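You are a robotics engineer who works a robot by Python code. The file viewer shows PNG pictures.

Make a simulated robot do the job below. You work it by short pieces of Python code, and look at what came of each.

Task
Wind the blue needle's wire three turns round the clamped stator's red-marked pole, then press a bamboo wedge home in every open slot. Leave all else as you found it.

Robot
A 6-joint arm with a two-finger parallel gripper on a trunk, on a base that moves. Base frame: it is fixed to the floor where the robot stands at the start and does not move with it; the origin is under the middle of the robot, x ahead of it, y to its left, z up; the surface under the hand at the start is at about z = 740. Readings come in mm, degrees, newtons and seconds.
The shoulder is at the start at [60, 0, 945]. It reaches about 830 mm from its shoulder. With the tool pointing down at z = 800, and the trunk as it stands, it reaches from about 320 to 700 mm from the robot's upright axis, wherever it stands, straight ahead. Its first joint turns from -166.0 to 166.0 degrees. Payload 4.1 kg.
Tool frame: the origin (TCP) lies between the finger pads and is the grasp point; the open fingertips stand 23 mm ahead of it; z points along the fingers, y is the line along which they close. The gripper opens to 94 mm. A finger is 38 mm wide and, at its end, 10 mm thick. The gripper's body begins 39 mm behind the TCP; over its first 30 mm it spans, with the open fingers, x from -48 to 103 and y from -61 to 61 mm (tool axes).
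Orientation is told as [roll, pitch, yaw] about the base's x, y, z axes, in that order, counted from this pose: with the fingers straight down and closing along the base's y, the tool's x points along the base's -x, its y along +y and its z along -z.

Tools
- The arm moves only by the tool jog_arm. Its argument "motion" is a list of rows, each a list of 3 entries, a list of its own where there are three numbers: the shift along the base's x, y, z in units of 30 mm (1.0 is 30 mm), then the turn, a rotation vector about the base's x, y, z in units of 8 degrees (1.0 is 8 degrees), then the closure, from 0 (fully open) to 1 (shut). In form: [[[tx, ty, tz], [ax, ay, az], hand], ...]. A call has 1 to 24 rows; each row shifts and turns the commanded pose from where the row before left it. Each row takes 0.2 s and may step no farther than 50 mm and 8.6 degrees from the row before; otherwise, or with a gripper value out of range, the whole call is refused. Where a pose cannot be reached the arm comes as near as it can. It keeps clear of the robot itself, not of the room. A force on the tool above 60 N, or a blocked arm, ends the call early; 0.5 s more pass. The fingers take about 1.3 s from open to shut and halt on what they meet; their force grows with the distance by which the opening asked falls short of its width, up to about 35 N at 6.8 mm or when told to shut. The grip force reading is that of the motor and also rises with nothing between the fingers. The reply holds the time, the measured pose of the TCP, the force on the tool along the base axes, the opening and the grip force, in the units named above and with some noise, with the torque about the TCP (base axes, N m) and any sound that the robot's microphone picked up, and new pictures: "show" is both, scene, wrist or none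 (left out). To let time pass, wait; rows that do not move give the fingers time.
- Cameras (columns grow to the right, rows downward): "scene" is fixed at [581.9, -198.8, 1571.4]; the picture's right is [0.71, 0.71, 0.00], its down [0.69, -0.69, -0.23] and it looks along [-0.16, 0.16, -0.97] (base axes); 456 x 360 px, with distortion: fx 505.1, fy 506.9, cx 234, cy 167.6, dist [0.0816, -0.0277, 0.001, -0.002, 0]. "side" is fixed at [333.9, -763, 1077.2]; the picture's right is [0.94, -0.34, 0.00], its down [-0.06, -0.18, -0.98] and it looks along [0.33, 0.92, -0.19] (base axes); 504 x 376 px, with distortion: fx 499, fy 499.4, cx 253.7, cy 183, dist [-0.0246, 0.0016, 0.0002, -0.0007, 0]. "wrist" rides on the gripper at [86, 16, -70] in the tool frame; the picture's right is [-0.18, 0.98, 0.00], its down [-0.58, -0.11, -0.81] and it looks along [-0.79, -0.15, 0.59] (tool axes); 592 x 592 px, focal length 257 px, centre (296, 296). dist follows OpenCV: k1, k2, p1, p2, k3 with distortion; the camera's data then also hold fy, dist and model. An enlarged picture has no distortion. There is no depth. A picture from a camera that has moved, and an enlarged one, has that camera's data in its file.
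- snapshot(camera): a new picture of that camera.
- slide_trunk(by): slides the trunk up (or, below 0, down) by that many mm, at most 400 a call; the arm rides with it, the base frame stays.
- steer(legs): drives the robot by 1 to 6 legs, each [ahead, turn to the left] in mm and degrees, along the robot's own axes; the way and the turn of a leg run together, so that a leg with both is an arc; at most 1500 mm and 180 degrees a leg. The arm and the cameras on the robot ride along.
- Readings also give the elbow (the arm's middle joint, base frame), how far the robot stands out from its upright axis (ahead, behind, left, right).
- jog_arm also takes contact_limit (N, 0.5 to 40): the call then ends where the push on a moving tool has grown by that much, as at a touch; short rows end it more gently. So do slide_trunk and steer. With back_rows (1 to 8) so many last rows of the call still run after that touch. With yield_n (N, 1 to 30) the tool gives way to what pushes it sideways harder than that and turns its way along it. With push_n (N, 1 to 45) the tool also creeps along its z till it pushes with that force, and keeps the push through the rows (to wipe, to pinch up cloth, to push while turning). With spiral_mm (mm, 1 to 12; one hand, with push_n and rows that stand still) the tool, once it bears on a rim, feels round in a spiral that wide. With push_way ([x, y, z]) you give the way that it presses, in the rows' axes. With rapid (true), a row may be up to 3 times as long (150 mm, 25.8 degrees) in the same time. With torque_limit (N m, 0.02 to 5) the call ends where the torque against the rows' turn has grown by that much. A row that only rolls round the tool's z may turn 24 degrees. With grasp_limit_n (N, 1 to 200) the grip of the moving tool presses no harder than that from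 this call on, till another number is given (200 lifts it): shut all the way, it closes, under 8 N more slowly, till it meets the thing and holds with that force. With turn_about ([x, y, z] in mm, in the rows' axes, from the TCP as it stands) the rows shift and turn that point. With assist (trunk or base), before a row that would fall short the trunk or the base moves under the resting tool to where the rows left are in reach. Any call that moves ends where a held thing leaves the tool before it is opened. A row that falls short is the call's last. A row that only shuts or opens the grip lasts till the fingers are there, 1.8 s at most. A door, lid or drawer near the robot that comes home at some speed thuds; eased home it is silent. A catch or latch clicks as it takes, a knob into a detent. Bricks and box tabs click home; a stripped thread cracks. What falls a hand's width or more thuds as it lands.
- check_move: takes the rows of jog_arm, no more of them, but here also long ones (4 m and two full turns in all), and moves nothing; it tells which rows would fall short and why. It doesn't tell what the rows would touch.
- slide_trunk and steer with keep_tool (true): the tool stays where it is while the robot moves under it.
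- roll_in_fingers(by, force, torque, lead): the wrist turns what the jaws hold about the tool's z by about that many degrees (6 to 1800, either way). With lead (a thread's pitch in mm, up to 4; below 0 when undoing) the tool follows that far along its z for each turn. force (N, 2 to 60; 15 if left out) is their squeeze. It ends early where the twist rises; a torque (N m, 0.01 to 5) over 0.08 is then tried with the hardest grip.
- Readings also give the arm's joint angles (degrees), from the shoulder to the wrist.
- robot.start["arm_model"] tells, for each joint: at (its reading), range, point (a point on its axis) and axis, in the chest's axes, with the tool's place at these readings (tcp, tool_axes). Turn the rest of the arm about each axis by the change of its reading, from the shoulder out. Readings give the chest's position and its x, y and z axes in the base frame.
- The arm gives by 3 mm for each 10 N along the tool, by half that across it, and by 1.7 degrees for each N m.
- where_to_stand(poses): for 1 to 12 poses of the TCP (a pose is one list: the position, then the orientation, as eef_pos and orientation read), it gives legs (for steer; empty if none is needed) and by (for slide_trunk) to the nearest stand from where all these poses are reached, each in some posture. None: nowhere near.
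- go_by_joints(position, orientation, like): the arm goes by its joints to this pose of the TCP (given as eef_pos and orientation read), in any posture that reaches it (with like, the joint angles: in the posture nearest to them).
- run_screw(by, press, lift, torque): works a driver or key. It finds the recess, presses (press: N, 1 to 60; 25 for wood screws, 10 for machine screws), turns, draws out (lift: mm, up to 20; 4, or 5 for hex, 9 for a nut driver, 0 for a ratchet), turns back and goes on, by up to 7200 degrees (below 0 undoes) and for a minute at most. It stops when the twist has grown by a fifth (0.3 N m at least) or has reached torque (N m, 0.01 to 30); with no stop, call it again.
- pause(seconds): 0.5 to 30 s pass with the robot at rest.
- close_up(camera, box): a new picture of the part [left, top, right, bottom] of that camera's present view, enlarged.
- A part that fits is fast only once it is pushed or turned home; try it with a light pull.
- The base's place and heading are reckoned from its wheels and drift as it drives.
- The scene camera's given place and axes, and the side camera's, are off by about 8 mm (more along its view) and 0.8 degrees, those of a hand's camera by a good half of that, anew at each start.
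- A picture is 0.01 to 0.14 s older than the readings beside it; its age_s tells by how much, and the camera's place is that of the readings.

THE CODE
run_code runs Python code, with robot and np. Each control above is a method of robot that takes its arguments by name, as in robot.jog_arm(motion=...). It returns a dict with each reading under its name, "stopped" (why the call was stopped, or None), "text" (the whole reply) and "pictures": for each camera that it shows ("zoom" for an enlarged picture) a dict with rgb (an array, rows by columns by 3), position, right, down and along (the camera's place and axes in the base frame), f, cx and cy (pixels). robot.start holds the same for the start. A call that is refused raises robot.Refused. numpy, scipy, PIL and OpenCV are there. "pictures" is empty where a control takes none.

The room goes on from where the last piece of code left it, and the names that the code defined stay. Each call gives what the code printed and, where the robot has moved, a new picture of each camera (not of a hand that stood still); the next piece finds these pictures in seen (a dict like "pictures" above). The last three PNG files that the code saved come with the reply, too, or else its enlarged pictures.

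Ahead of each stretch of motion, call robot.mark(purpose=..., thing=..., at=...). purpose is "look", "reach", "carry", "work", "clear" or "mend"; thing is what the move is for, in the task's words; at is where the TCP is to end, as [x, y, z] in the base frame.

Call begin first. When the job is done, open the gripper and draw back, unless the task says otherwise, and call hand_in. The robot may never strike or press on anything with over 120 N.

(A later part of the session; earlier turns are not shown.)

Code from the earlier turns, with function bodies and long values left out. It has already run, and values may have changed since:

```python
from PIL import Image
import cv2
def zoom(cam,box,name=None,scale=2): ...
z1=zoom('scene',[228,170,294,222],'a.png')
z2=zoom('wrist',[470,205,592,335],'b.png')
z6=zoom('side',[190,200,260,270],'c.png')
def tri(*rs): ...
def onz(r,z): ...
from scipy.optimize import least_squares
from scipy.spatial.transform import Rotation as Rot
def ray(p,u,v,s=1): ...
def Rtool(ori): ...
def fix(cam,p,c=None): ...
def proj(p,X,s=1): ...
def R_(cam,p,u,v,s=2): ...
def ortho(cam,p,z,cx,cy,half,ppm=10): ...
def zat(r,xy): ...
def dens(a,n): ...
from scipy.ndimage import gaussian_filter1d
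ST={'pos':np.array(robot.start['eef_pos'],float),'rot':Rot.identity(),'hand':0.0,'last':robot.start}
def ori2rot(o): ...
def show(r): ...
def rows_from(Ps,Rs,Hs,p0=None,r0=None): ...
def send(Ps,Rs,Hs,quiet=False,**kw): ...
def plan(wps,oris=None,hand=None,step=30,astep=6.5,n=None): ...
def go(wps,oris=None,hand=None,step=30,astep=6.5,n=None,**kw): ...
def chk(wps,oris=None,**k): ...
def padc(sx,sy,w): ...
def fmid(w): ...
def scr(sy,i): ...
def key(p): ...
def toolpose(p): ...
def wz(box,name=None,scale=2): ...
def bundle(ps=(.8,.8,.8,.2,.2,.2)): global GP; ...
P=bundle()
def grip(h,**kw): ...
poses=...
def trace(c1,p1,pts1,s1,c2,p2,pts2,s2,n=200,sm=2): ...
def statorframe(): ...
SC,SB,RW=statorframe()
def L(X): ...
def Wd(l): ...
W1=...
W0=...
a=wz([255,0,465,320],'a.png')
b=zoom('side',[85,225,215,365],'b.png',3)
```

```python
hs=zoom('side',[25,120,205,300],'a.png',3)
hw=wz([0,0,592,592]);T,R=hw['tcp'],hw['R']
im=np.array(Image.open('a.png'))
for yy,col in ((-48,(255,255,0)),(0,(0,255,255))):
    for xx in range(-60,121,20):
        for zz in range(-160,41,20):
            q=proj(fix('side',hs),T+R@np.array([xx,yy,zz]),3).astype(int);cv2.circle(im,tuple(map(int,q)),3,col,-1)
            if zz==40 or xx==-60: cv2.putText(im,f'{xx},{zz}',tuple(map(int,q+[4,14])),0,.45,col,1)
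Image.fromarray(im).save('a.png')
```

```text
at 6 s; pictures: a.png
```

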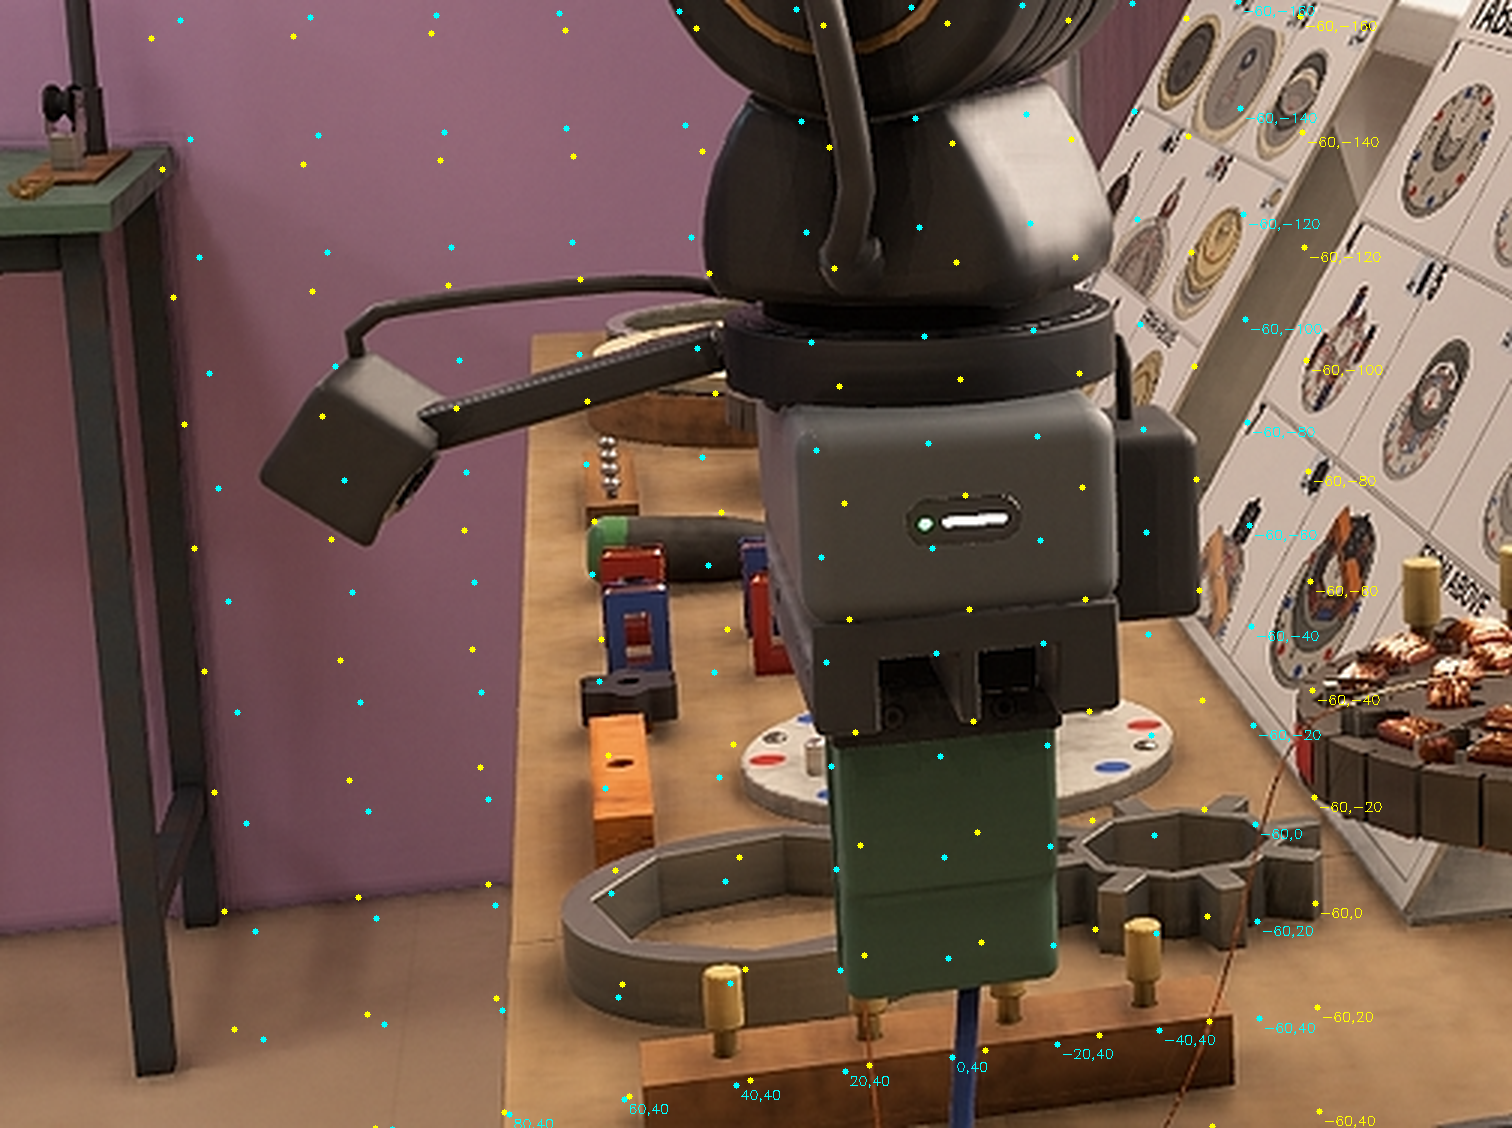

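```python
robot.mark(purpose='carry',thing='blue needle',at=[407.5,-184.2,832])
r=go([[407.5,-184.2,858]],step=12)
a=wz([245,130,345,230],'a.png',1);b=zoom('side',[120,310,180,370],'b.png',1)
```

```text
t 7.0 pos [406.7, -183.4, 856.1] ori [-0.2, 0.1, 0.0] F [1.1, -0.5, -0.4] w 3.2 g 35.6 stop None J [27.8, 15.8, 0.0, 116.8, -0.3, 47.4, -27.6] trunk [-375.0, 215.0]
   ["joints allow a turn about the tool's z of: [200.0, -140.0]"]
at 7 s; pictures: scene, wrist, side, a.png, b.png
```

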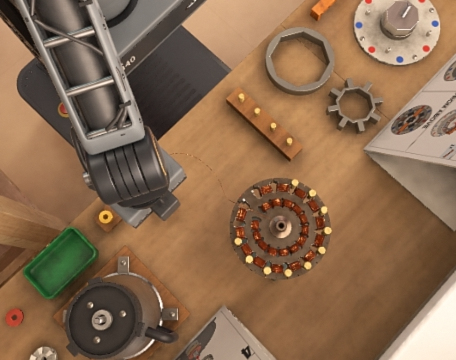

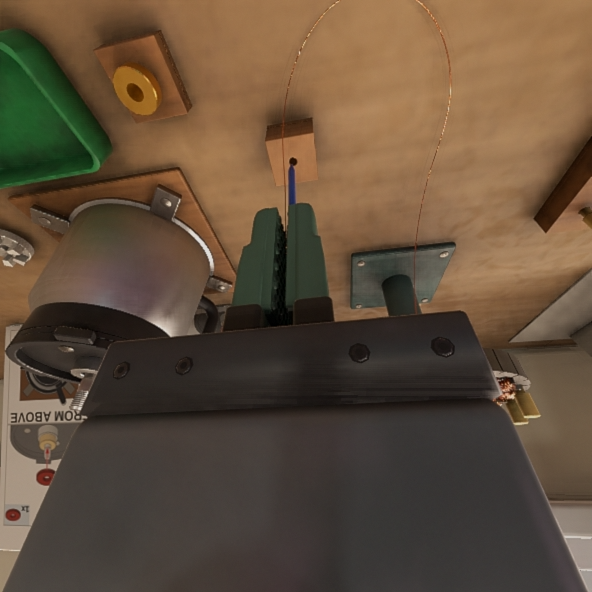

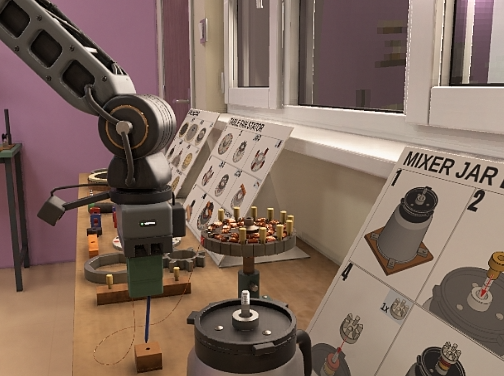

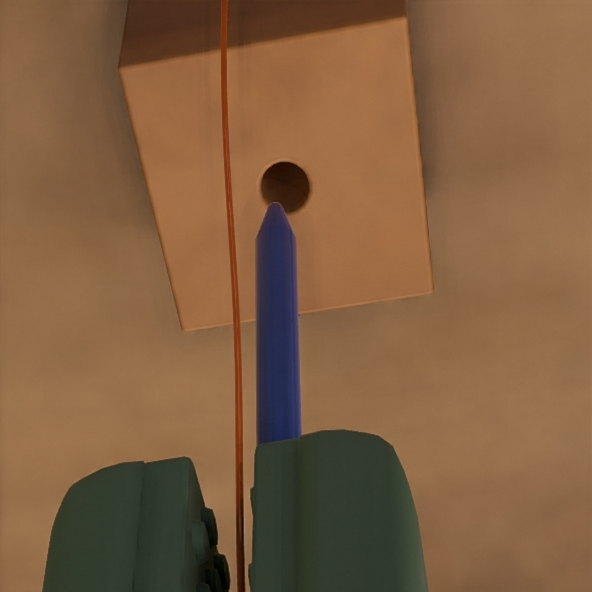

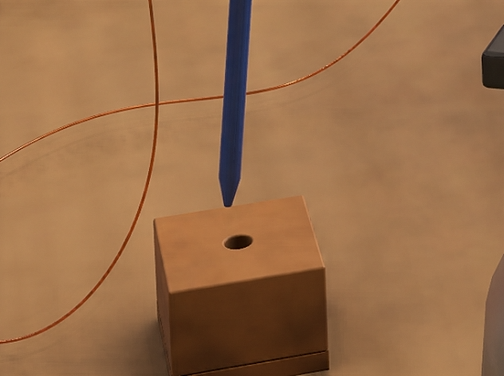

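```python
tip,e=tri(R_('wrist',a,275,203,1),R_('side',b,228,207,1));hole,e2=tri(R_('wrist',a,285,186,1),R_('side',b,238,242,1))
print(tip,e,hole,e2,a['R'].T@(tip-a['tcp']),a['tcp'])
def two(name,*ps):
    ims=[Image.fromarray(p['rgb']) for p in ps];h=max(i.height for i in ims)
    o=Image.new('RGB',(sum(i.width for i in ims),h));x=0
    for i in ims: o.paste(i,(x,0));x+=i.width
    o.save(name)
a=zoom('scene',[205,165,275,225],'a.png');b=zoom('side',[170,205,250,295],'b.png')
```

```text
[ 406.14 -183.62  770.41] [0.4, 0.4] [ 408.14 -183.1   762.53] [0.7, 0.7] [ 2.83 -0.14 87.26] [ 409.04 -183.24  857.66]
at 7 s; pictures: a.png, b.png
```

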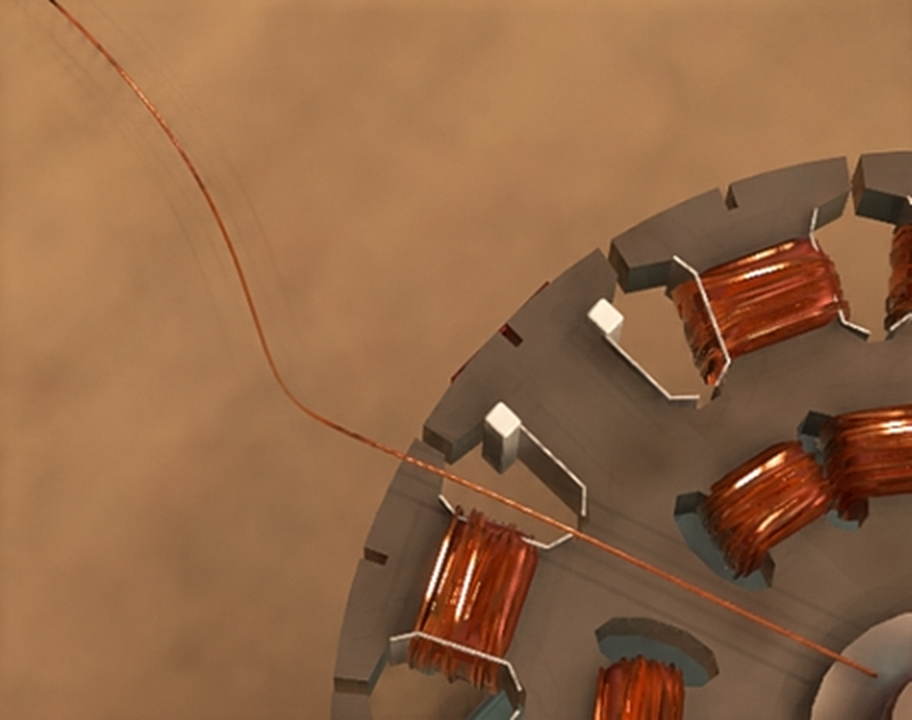

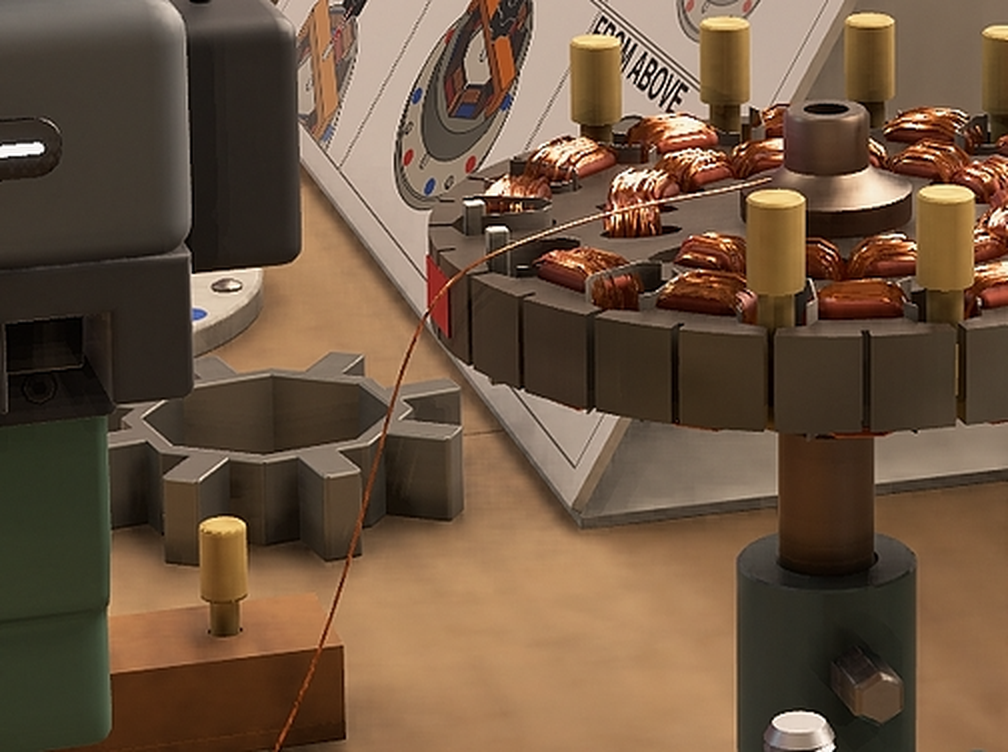

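```python
r=go([[409.0,-183.9,852],[408.6,-184.0,845],[407.7,-184.2,832.5]],step=5,contact_limit=4)
if not r['stopped'] or r['eef_pos'][2]<836:
    robot.mark(purpose='clear',thing='blue needle',at=[407,-181,875])
    r=grip(0.7)
a=wz([215,120,395,300],'a.png',1)
```

```text
t 8.8 pos [407.2, -181.7, 831.9] ori [-0.2, 0.0, 0.0] F [0.3, 0.6, 0.2] w 3.2 g 35.1 stop None J [27.7, 18.8, 0.0, 117.8, -0.3, 43.4, -27.5] trunk [-375.0, 215.0]
   ["joints allow a turn about the tool's z of: [200.0, -140.0]"]
t 9.7 pos [407.2, -181.6, 831.8] ori [-0.2, 0.0, 0.0] F [0.2, 0.2, 0.2] w 28.4 g 0.0 stop None J [27.7, 18.8, 0.0, 117.8, -0.3, 43.4, -27.5] trunk [-375.0, 215.0]
   ['mean force: [-0.19, 0.13, 0.32]', "joints allow a turn about the tool's z of: [200.0, -140.0]"]
at 10 s; pictures: scene, wrist, side, a.png
```

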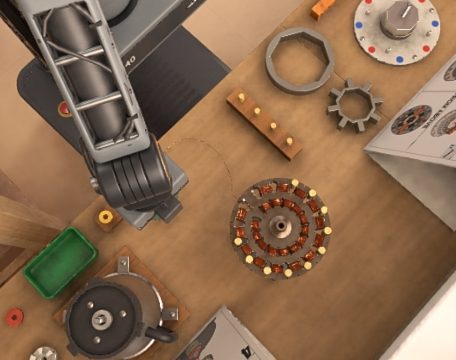

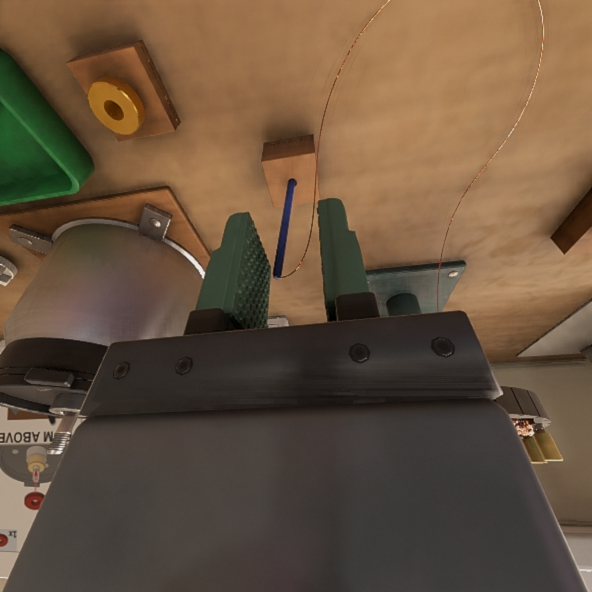

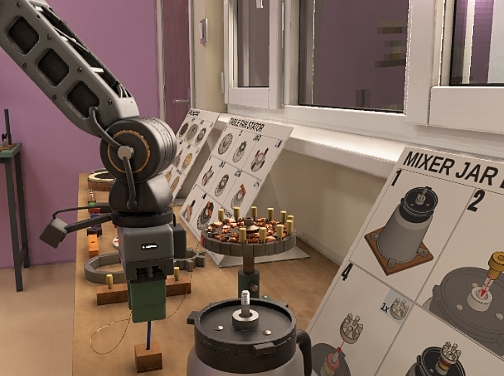

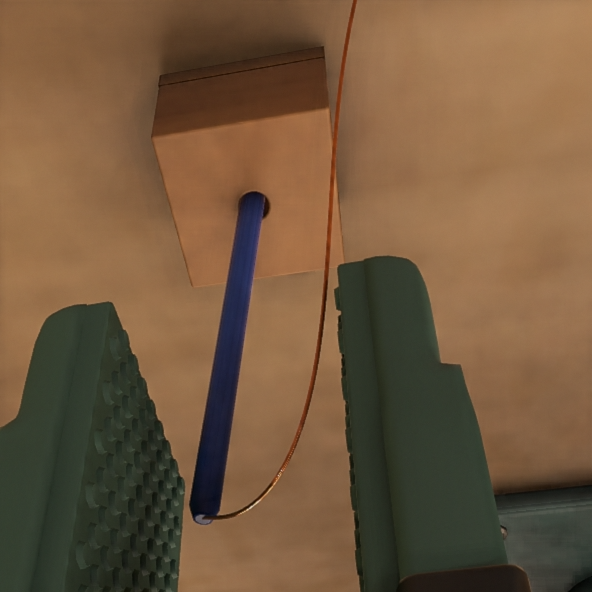

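```python
print(r['chest position'],r['robot x, y, heading'])
robot.mark(purpose='reach',thing="blue needle's wire",at=[455,-110,835])
wps=[[407.5,-182,866],[412,-155,890],[428,-120,870],[435,-110,845]];oris=[[0,0,0],[0,-12,0],[0,-35,0],[0,-45,0]]
chk(wps,oris,step=20)
```

```text
[-1.5, 0.9, 944.6] [-1.6, -0.8, 0.1]
every row is in reach
at 10 s; pictures: scene, wrist, side
```

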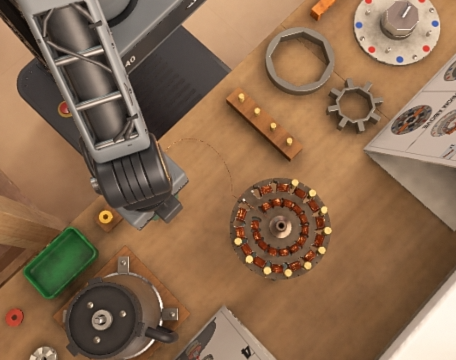

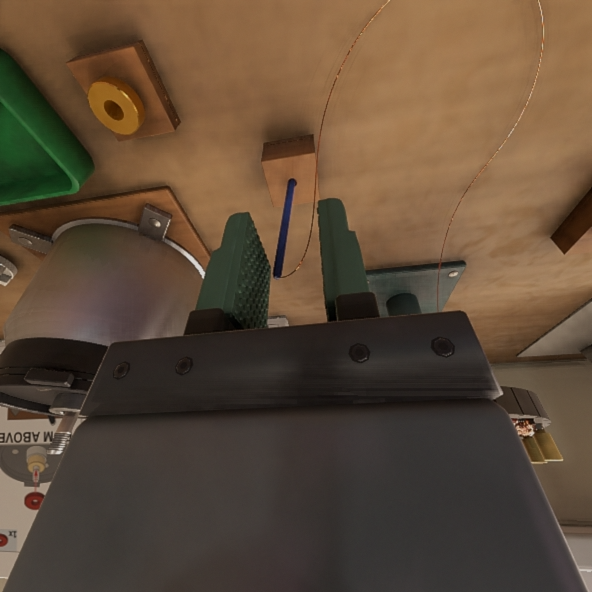

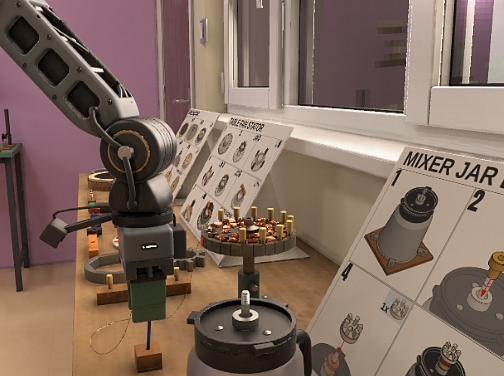

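```python
r=go(wps,oris,step=20)
def wz(box,name=None,scale=2):
    # wrist picture with its pose taken from the commanded pose (the readings wander by 1-2 mm)
    p=dict(zoom('wrist',box,name,scale));t,R=toolpose(p);p['tcp_read']=t
    p['position']=p['position']+(ST['pos']-t);p['tcp']=ST['pos'].copy();p['R']=R;return p
a=zoom('scene',[205,165,275,225],'a.png');b=zoom('side',[150,215,250,315],'b.png');c=wz([200,130,460,390],'c.png')
print(c['tcp_read'])
```

```text
t 12.6 pos [433.0, -110.6, 843.9] ori [0.0, -45.2, 0.1] F [0.4, 0.1, -0.2] w 28.4 g 0.0 stop None J [23.9, 8.3, 0.0, 143.4, 129.2, 21.8, -148.7] trunk [-375.0, 215.0]
   ["joints allow a turn about the tool's z of: [320.0, -20.0]"]
[ 434.65 -110.89  844.25]
at 13 s; pictures: scene, wrist, side, a.png, b.png, c.png
```

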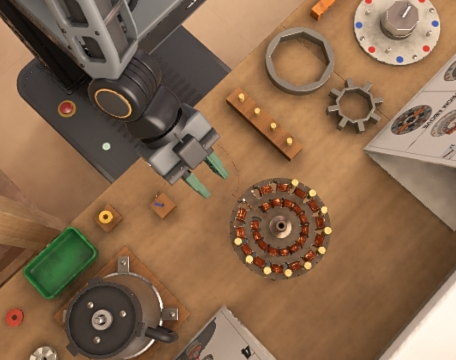

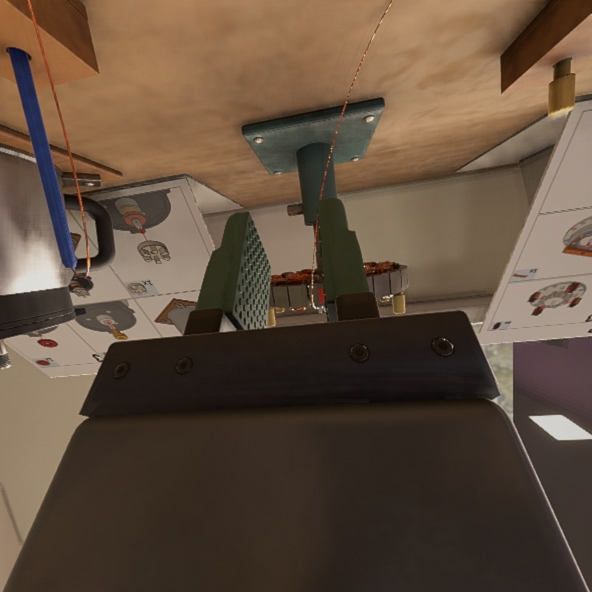

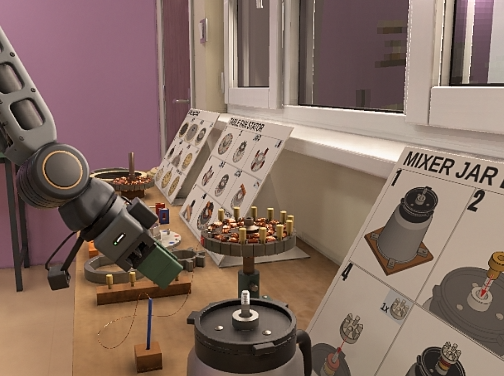

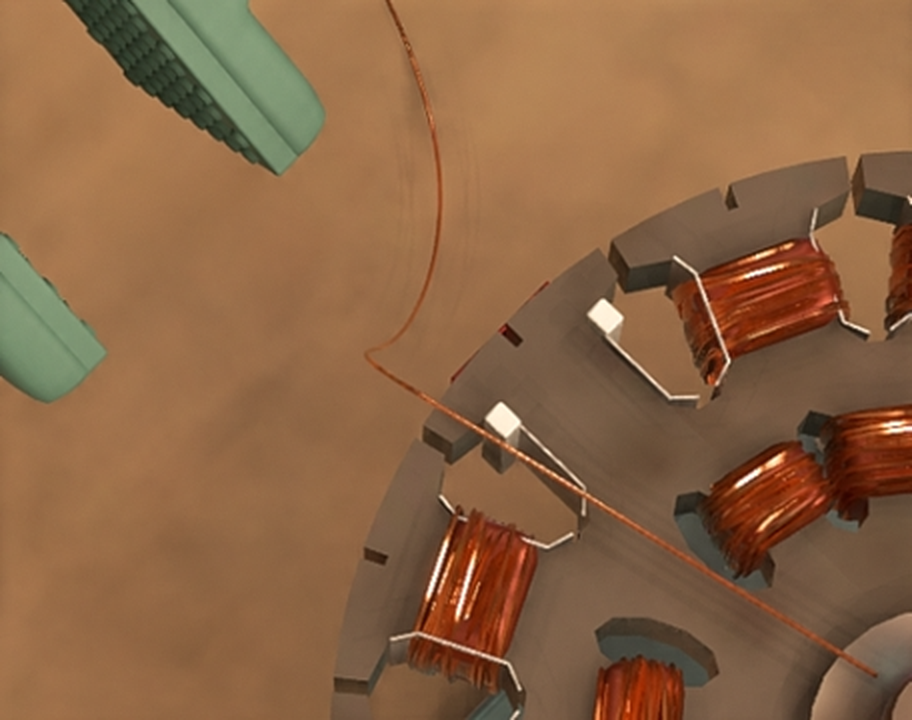

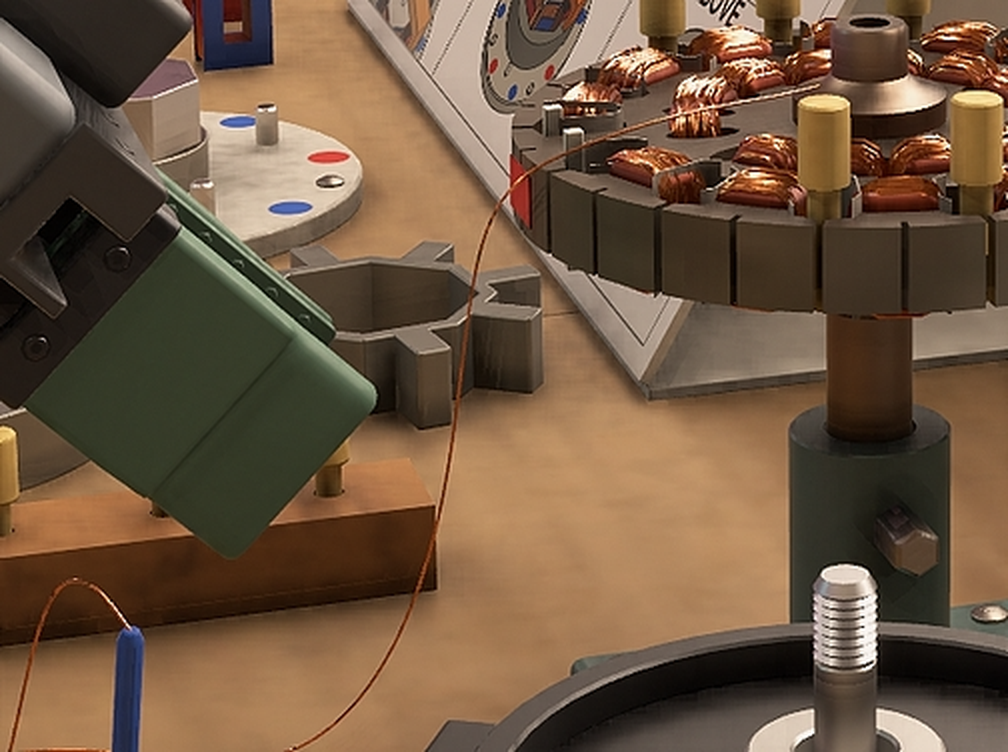

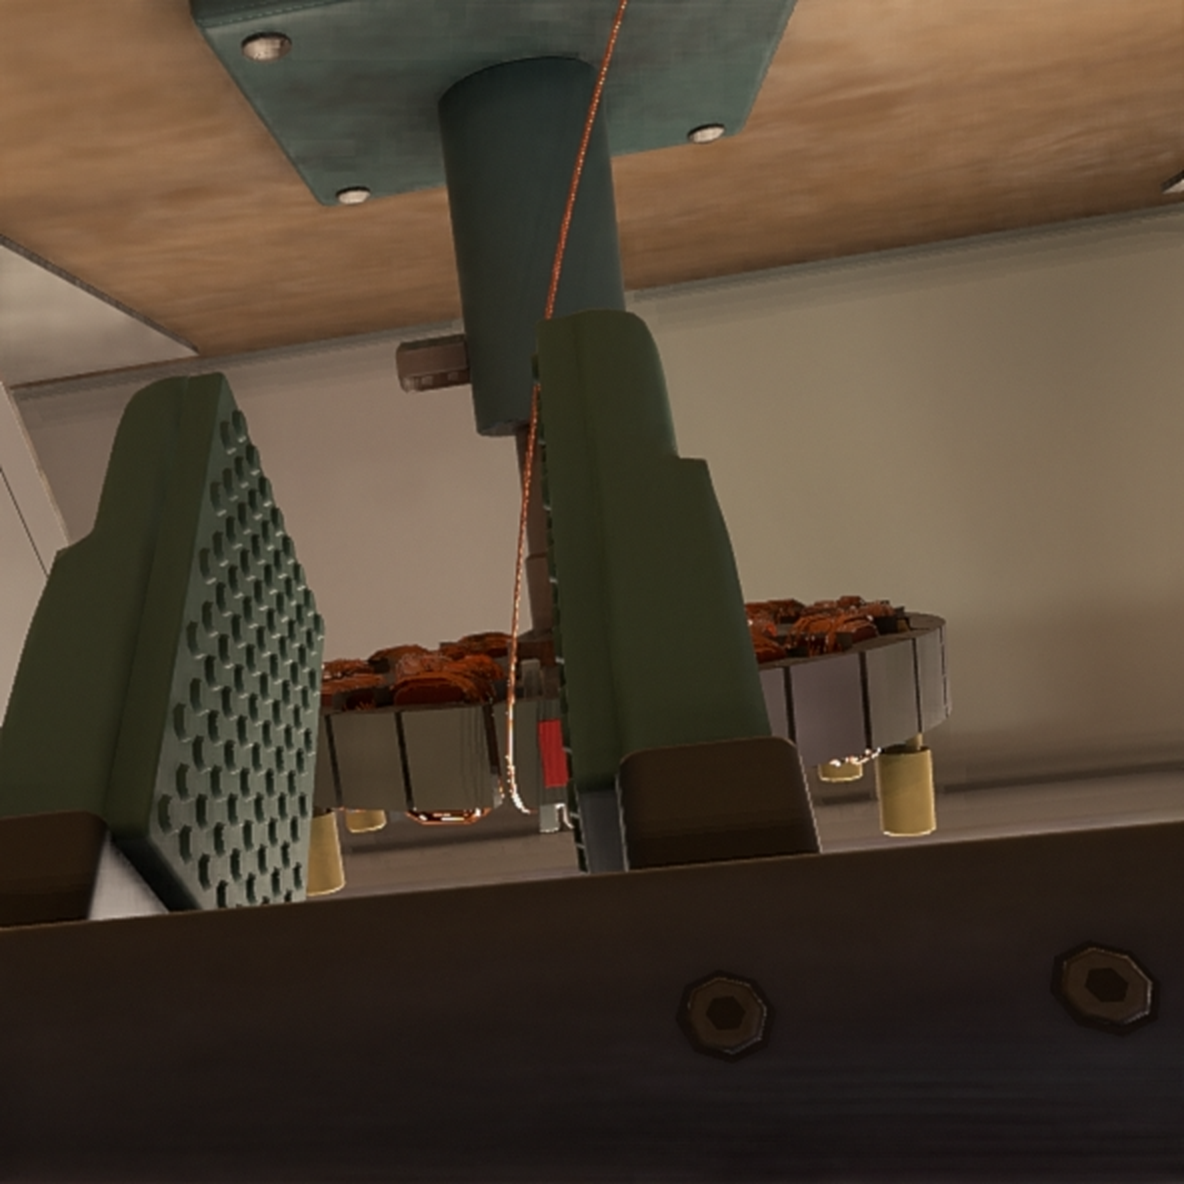

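```python
W2=trace('scene',a,[(877,674),(800,626),(700,564),(600,502),(500,443),(430,401),(390,375),(368,357),(385,344),(410,321),(428,280),(439,220),(437,160),(428,105),(410,50),(388,0)],2,
 'side',b,[(817,86),(750,99),(680,114),(620,133),(570,153),(525,176),(495,208),(479,255),(468,320),(459,390),(449,460),(436,530),(417,595),(390,655),(350,708),(290,752)],2)
print(np.c_[L(W2),W2][::12])
print(proj(fix('wrist',c),W2[100::25],2))
gA=Wd([69.2*np.cos(np.radians(12.857)),-69.2*np.sin(np.radians(12.857)),0])
print(proj(fix('wrist',c),np.array([gA,gA-[0,0,16],P['postA'],P['w3'],P['w12']]),2))
print(proj(fix('side',b),P['ntop'],2))
M=robot.start['arm_model']
def fk(q,chest):
    T=np.array(M['tcp'],float);Rm=np.array(M['tool_axes']).T
    for i in range(6,-1,-1):
        ax=np.array(M['axis'][i],float)
        if not ax.any(): continue
        Rq=Rot.from_rotvec(ax/np.linalg.norm(ax)*np.radians(q[i]-M['at'][i])).as_matrix();p=np.array(M['point'][i]);T=p+Rq@(T-p);Rm=Rq@Rm
    return T+chest,Rm
print(fk(r['joint angles'],np.array([0,0,945]))[0])
```

```text
[[  11.26   -0.      7.37  557.12  -97.31  880.94]
 [  17.44   -1.24    7.06  550.91  -98.44  880.64]
 [  23.94   -2.64    6.9   544.39  -99.73  880.47]
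 [  30.53   -4.02    6.66  537.78 -100.99  880.23]
 [  37.14   -5.38    6.25  531.14 -102.23  879.82]
 [  43.78   -6.71    5.51  524.48 -103.44  879.08]
 [  50.44   -8.04    4.38  517.8  -104.65  877.95]
 [  57.12   -9.47    2.97  511.09 -105.96  876.54]
 [  64.02  -10.96    1.3   504.16 -107.33  874.87]
 [  70.84  -11.88   -1.51  497.33 -108.13  872.07]
 [  77.52  -12.18   -8.95  490.64 -108.31  864.62]
 [  80.01  -10.17  -20.04  488.19 -106.26  853.53]
 [  81.48   -8.54  -31.4   486.75 -104.6   842.17]
 [  82.85   -7.12  -42.85  485.41 -103.15  830.72]
 [  84.29   -5.66  -54.39  483.99 -101.67  819.18]
 [  85.19   -1.04  -66.41  483.18  -97.04  807.16]
 [  86.83    4.11  -79.35  481.63  -91.85  794.22]
 [  89.58    9.39  -92.19  478.98  -86.53  781.38]
 [  93.55   15.52 -104.83  475.11  -80.33  768.74]
 [  99.29   22.65 -116.58  469.5   -73.1   756.99]
 [ 106.52   29.61 -125.71  462.4   -66.    747.86]]
[[ 515.65  803.85]
 [ 499.29  726.67]
 [ 503.98  554.91]
 [ 507.97  363.47]
 [ 577.13  118.07]
 [ 674.16 -186.89]]
[[488.86 804.22]
 [476.02 701.41]
 [540.46 824.11]
 [899.18 827.44]
 [312.91 884.69]]
[ 94.82 615.12]
[ 434.38 -110.25  844.18]
at 13 s; pictures: none, as the robot has not moved
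```

```python
robot.mark(purpose='reach',thing="blue needle's wire",at=[468,-101,832])
r=go([[450,-102,836],[468,-101,832]],step=10)
r=grip(1.0,grasp_limit_n=15)
a=zoom('scene',[205,165,275,225],'a.png');b=zoom('side',[150,215,250,315],'b.png');c=wz([220,150,400,330],'c.png',1)
```

```text
t 14.1 pos [469.8, -98.5, 832.9] ori [0.1, -45.0, 0.0] F [0.6, -0.2, 0.2] w 28.4 g 0.0 stop None J [19.5, 14.3, 0.0, 138.2, 138.1, 20.8, -154.0] trunk [-375.0, 215.0]
   ["joints allow a turn about the tool's z of: [320.0, -20.0]"]
t 15.8 pos [469.8, -98.3, 832.7] ori [0.1, -45.0, 0.0] F [0.9, 0.0, 0.6] w 0.0 g 26.8 stop None J [19.4, 14.3, 0.0, 138.3, 138.2, 20.9, -154.2] trunk [-375.0, 215.0]
   ['mean force: [0.17, 0.11, -0.21]', "joints allow a turn about the tool's z of: [320.0, -20.0]"]
at 17 s; pictures: scene, wrist, side, a.png, b.png, c.png
```

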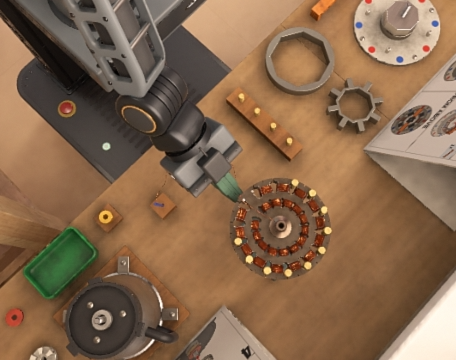

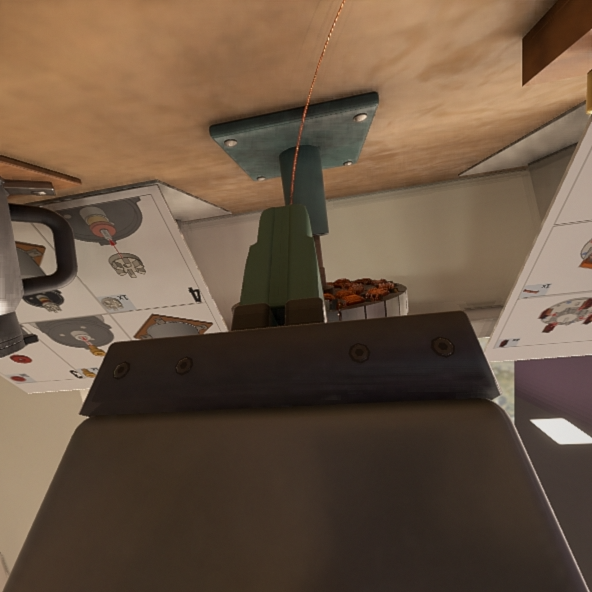

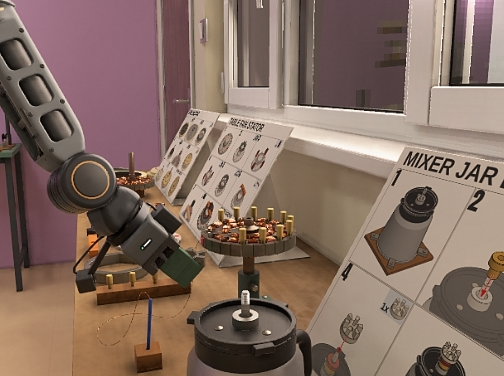

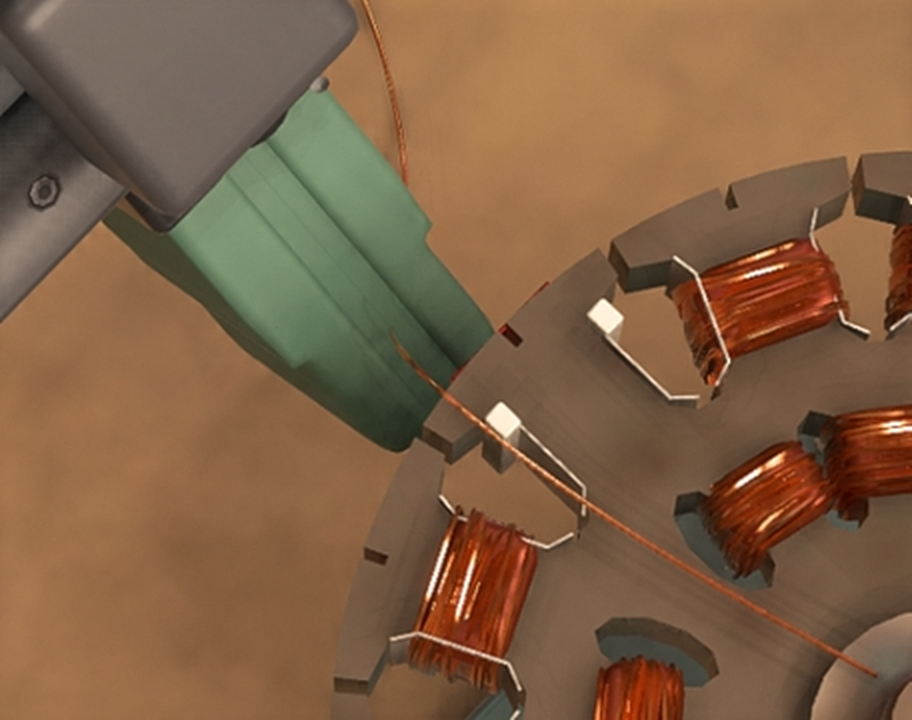

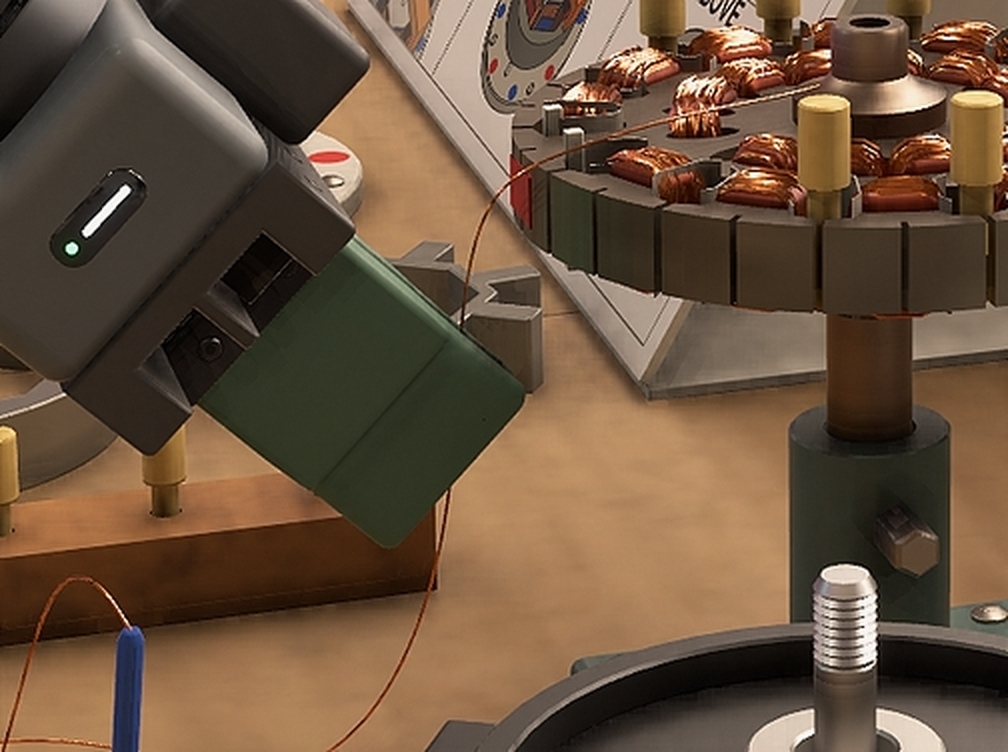

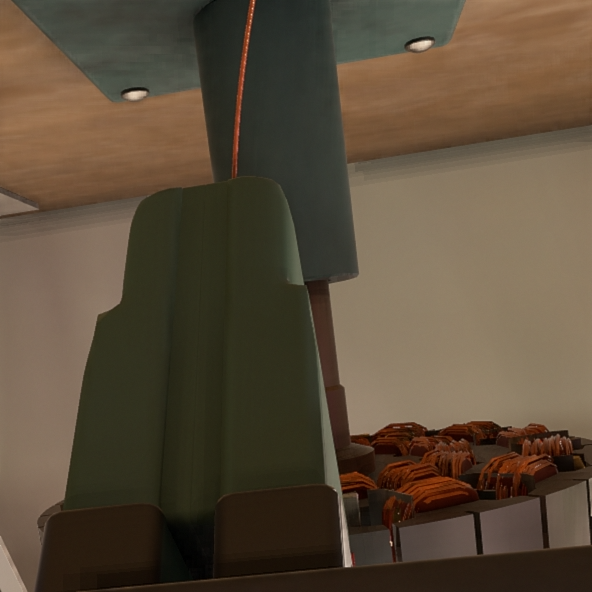

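```python
E,e=tri(R_('scene',a,390,333),R_('side',b,462,330));print(L(E),e)
EO=E-ST['pos'];print(EO)
def goE(ls,**k): return go([Wd(l)-EO for l in ls],**k)
robot.mark(purpose='work',thing="blue needle's wire",at=list(Wd([80,-20,-35])-EO))
r=goE([[81.5,-13,-33],[80,-20,-35]],step=4,contact_limit=5)
def look(sb=[170,215,250,295],cb=[222,175,272,220]):
    a=zoom('scene',cb,'a.png');b=zoom('side',sb,'b.png');return a,b
a,b=look()
```

```text
[ 81.6   -5.11 -32.07] [0.0, 0.0]
[18.69 -0.17  9.51]
t 18.1 pos [469.1, -115.2, 830.0] ori [0.2, -45.2, 0.1] F [1.1, 0.9, 2.9] w 0.0 g 27.2 stop None J [22.1, 15.5, 0.0, 136.9, 133.3, 21.7, -151.5] trunk [-375.0, 215.0]
   ["joints allow a turn about the tool's z of: [320.0, -20.0]"]
at 18 s; pictures: scene, wrist, side, a.png, b.png
```

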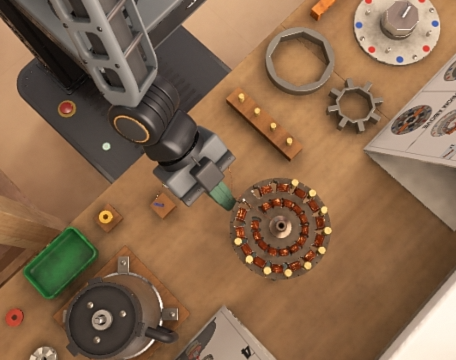

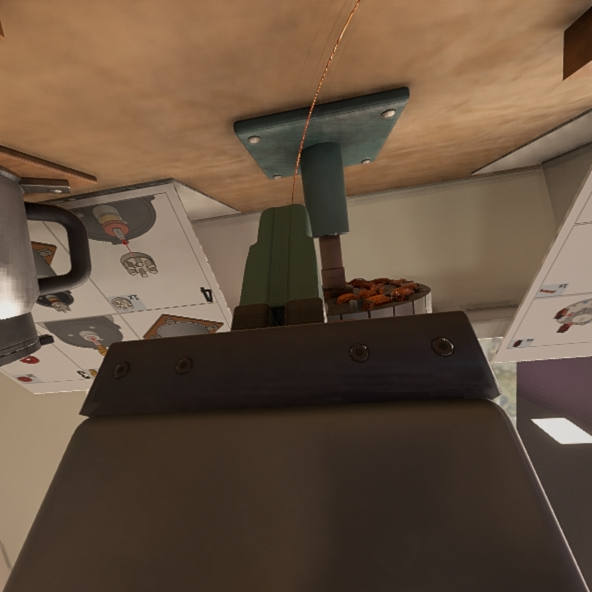

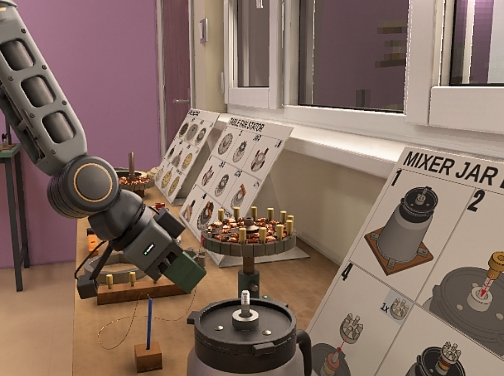

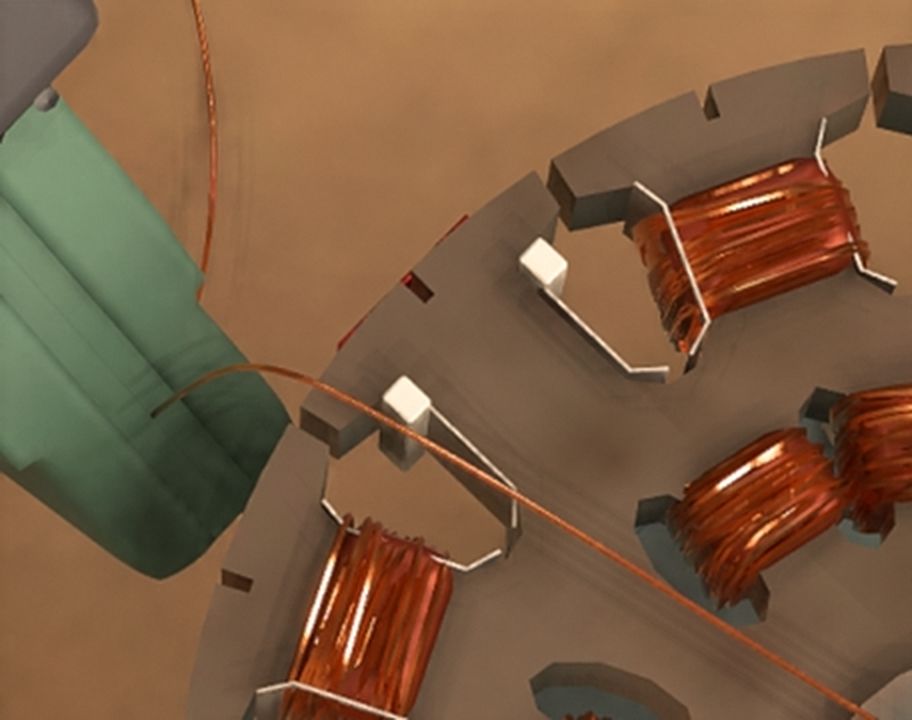

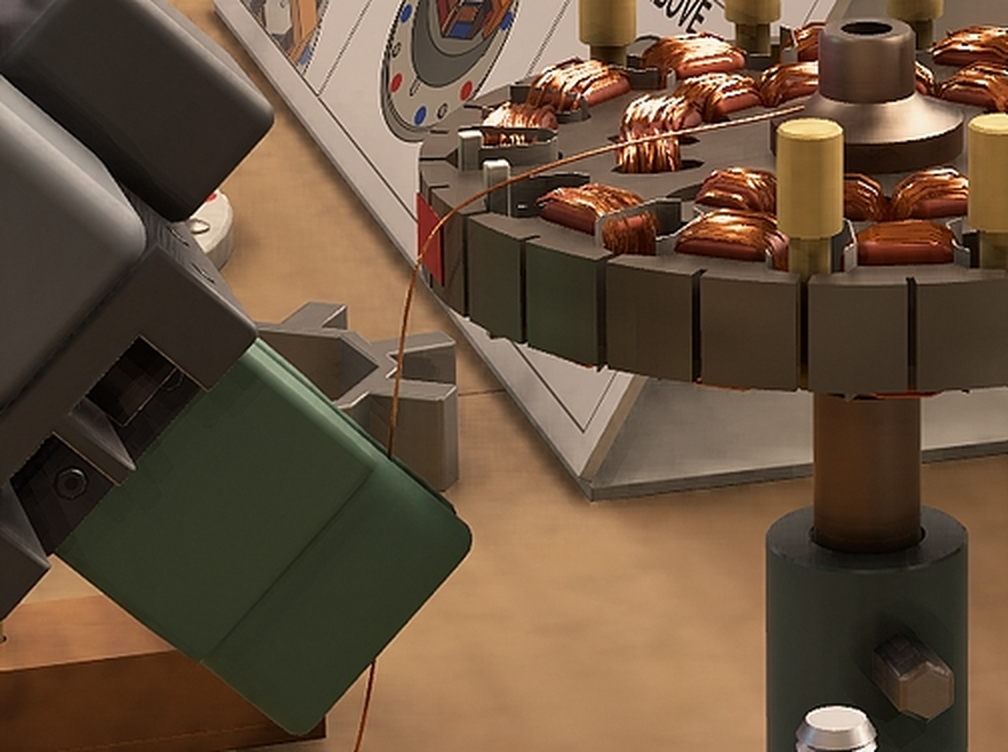

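```python
r=goE([[80,-21,-31]],step=4)
a,b=look()
```

```text
t 19.3 pos [470.0, -116.5, 832.8] ori [0.1, -45.0, 0.1] F [0.3, 0.2, 0.8] w 0.0 g 27.3 stop None J [22.3, 15.0, 0.0, 136.8, 131.8, 21.3, -150.0] trunk [-375.0, 215.0]
   ["joints allow a turn about the tool's z of: [320.0, -20.0]"]
at 21 s; pictures: scene, wrist, side, a.png, b.png
```

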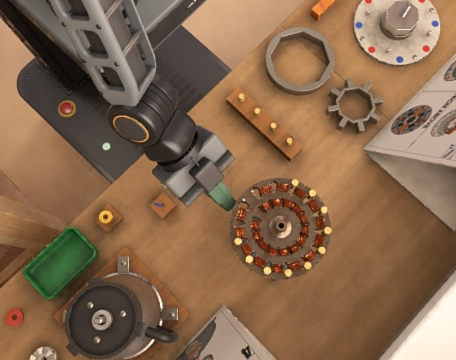

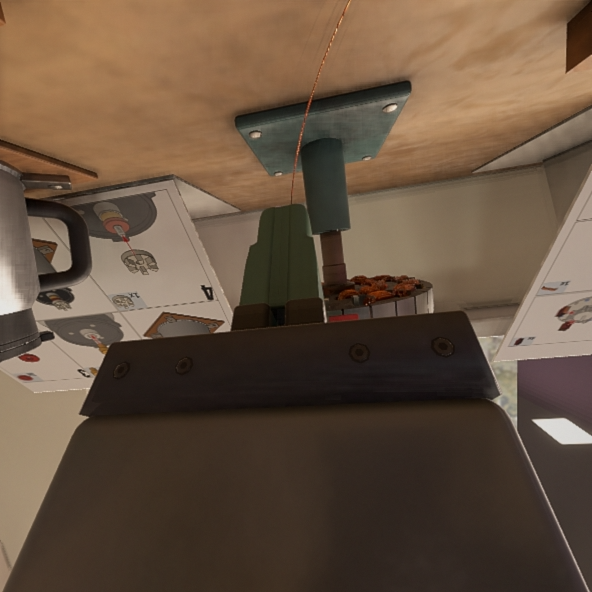

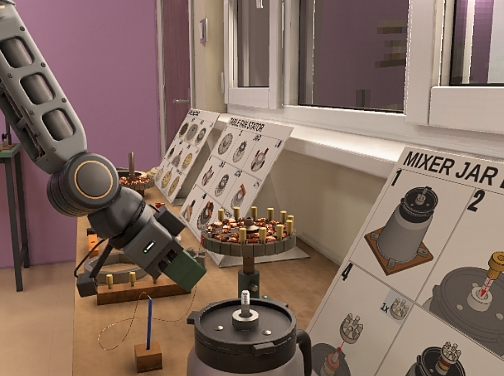

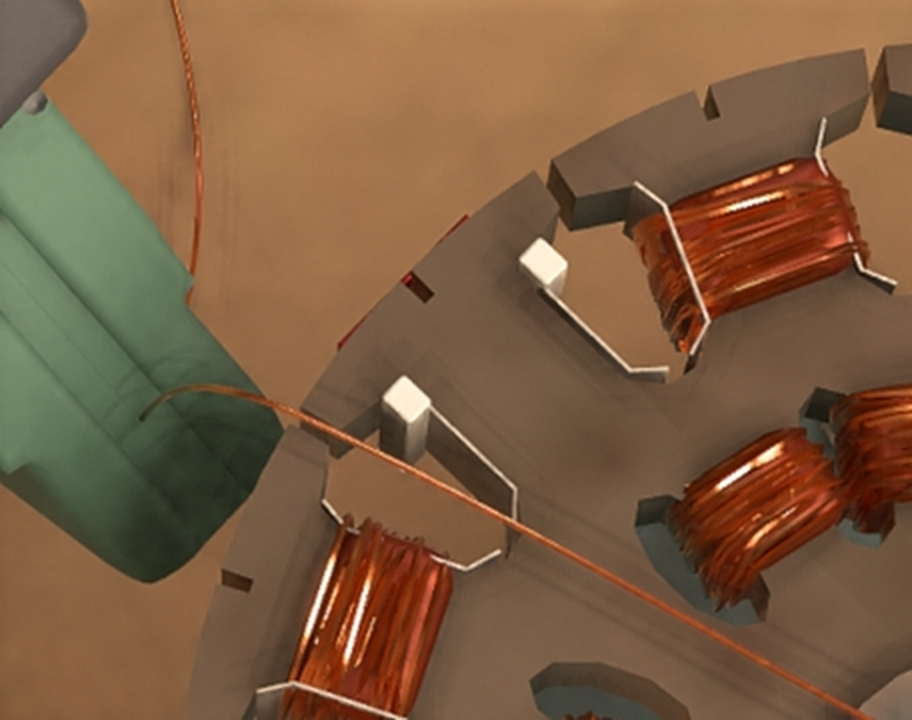

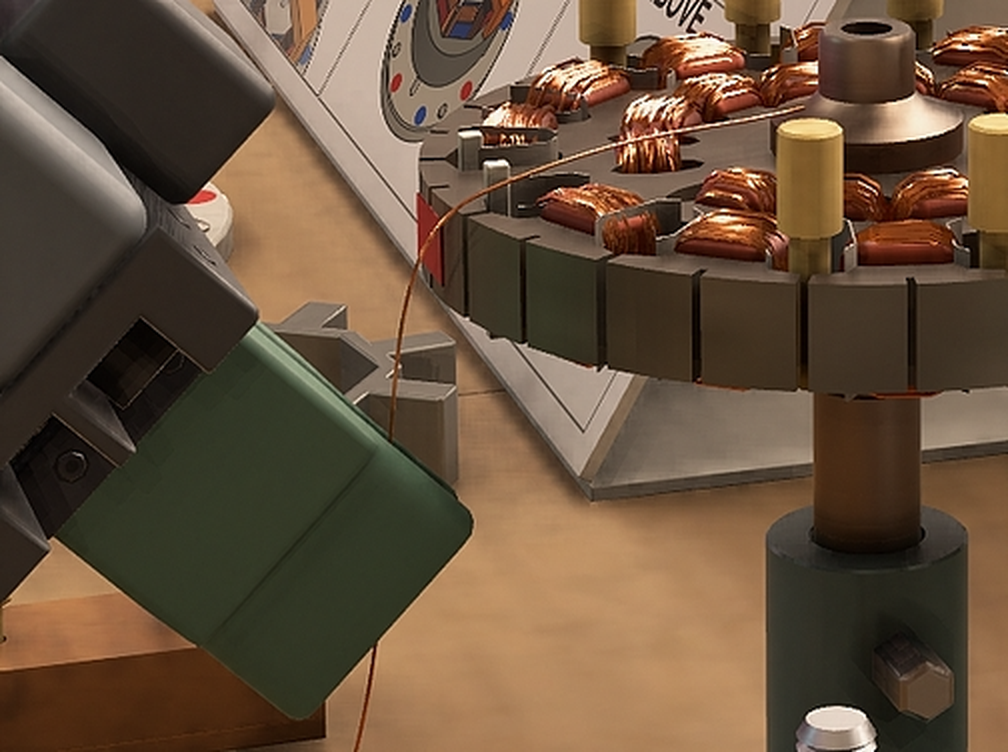

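```python
r=goE([[80,-23,-31.5],[79.5,-22.5,-35],[79,-21,-39]],step=2.5,contact_limit=4)
a,b=look()
```

```text
t 25.1 pos [469.7, -117.3, 828.5] ori [0.1, -45.1, 0.0] F [1.6, 0.5, 2.6] w 0.0 g 27.3 stop stopped in row 5: the force on the tool changed by as much as was asked; the commanded pose now lies on the row's line, as far along as the tool got J [22.5, 15.9, 0.0, 136.5, 132.9, 21.9, -151.4] trunk [-375.0, 215.0]
   ["joints allow a turn about the tool's z of: [320.0, -20.0]", "stopped in row 5: the force on the tool changed by as much as was asked; the commanded pose now lies on the row's line, as far along as the tool got"]
at 25 s; pictures: scene, wrist, side, a.png, b.png
```

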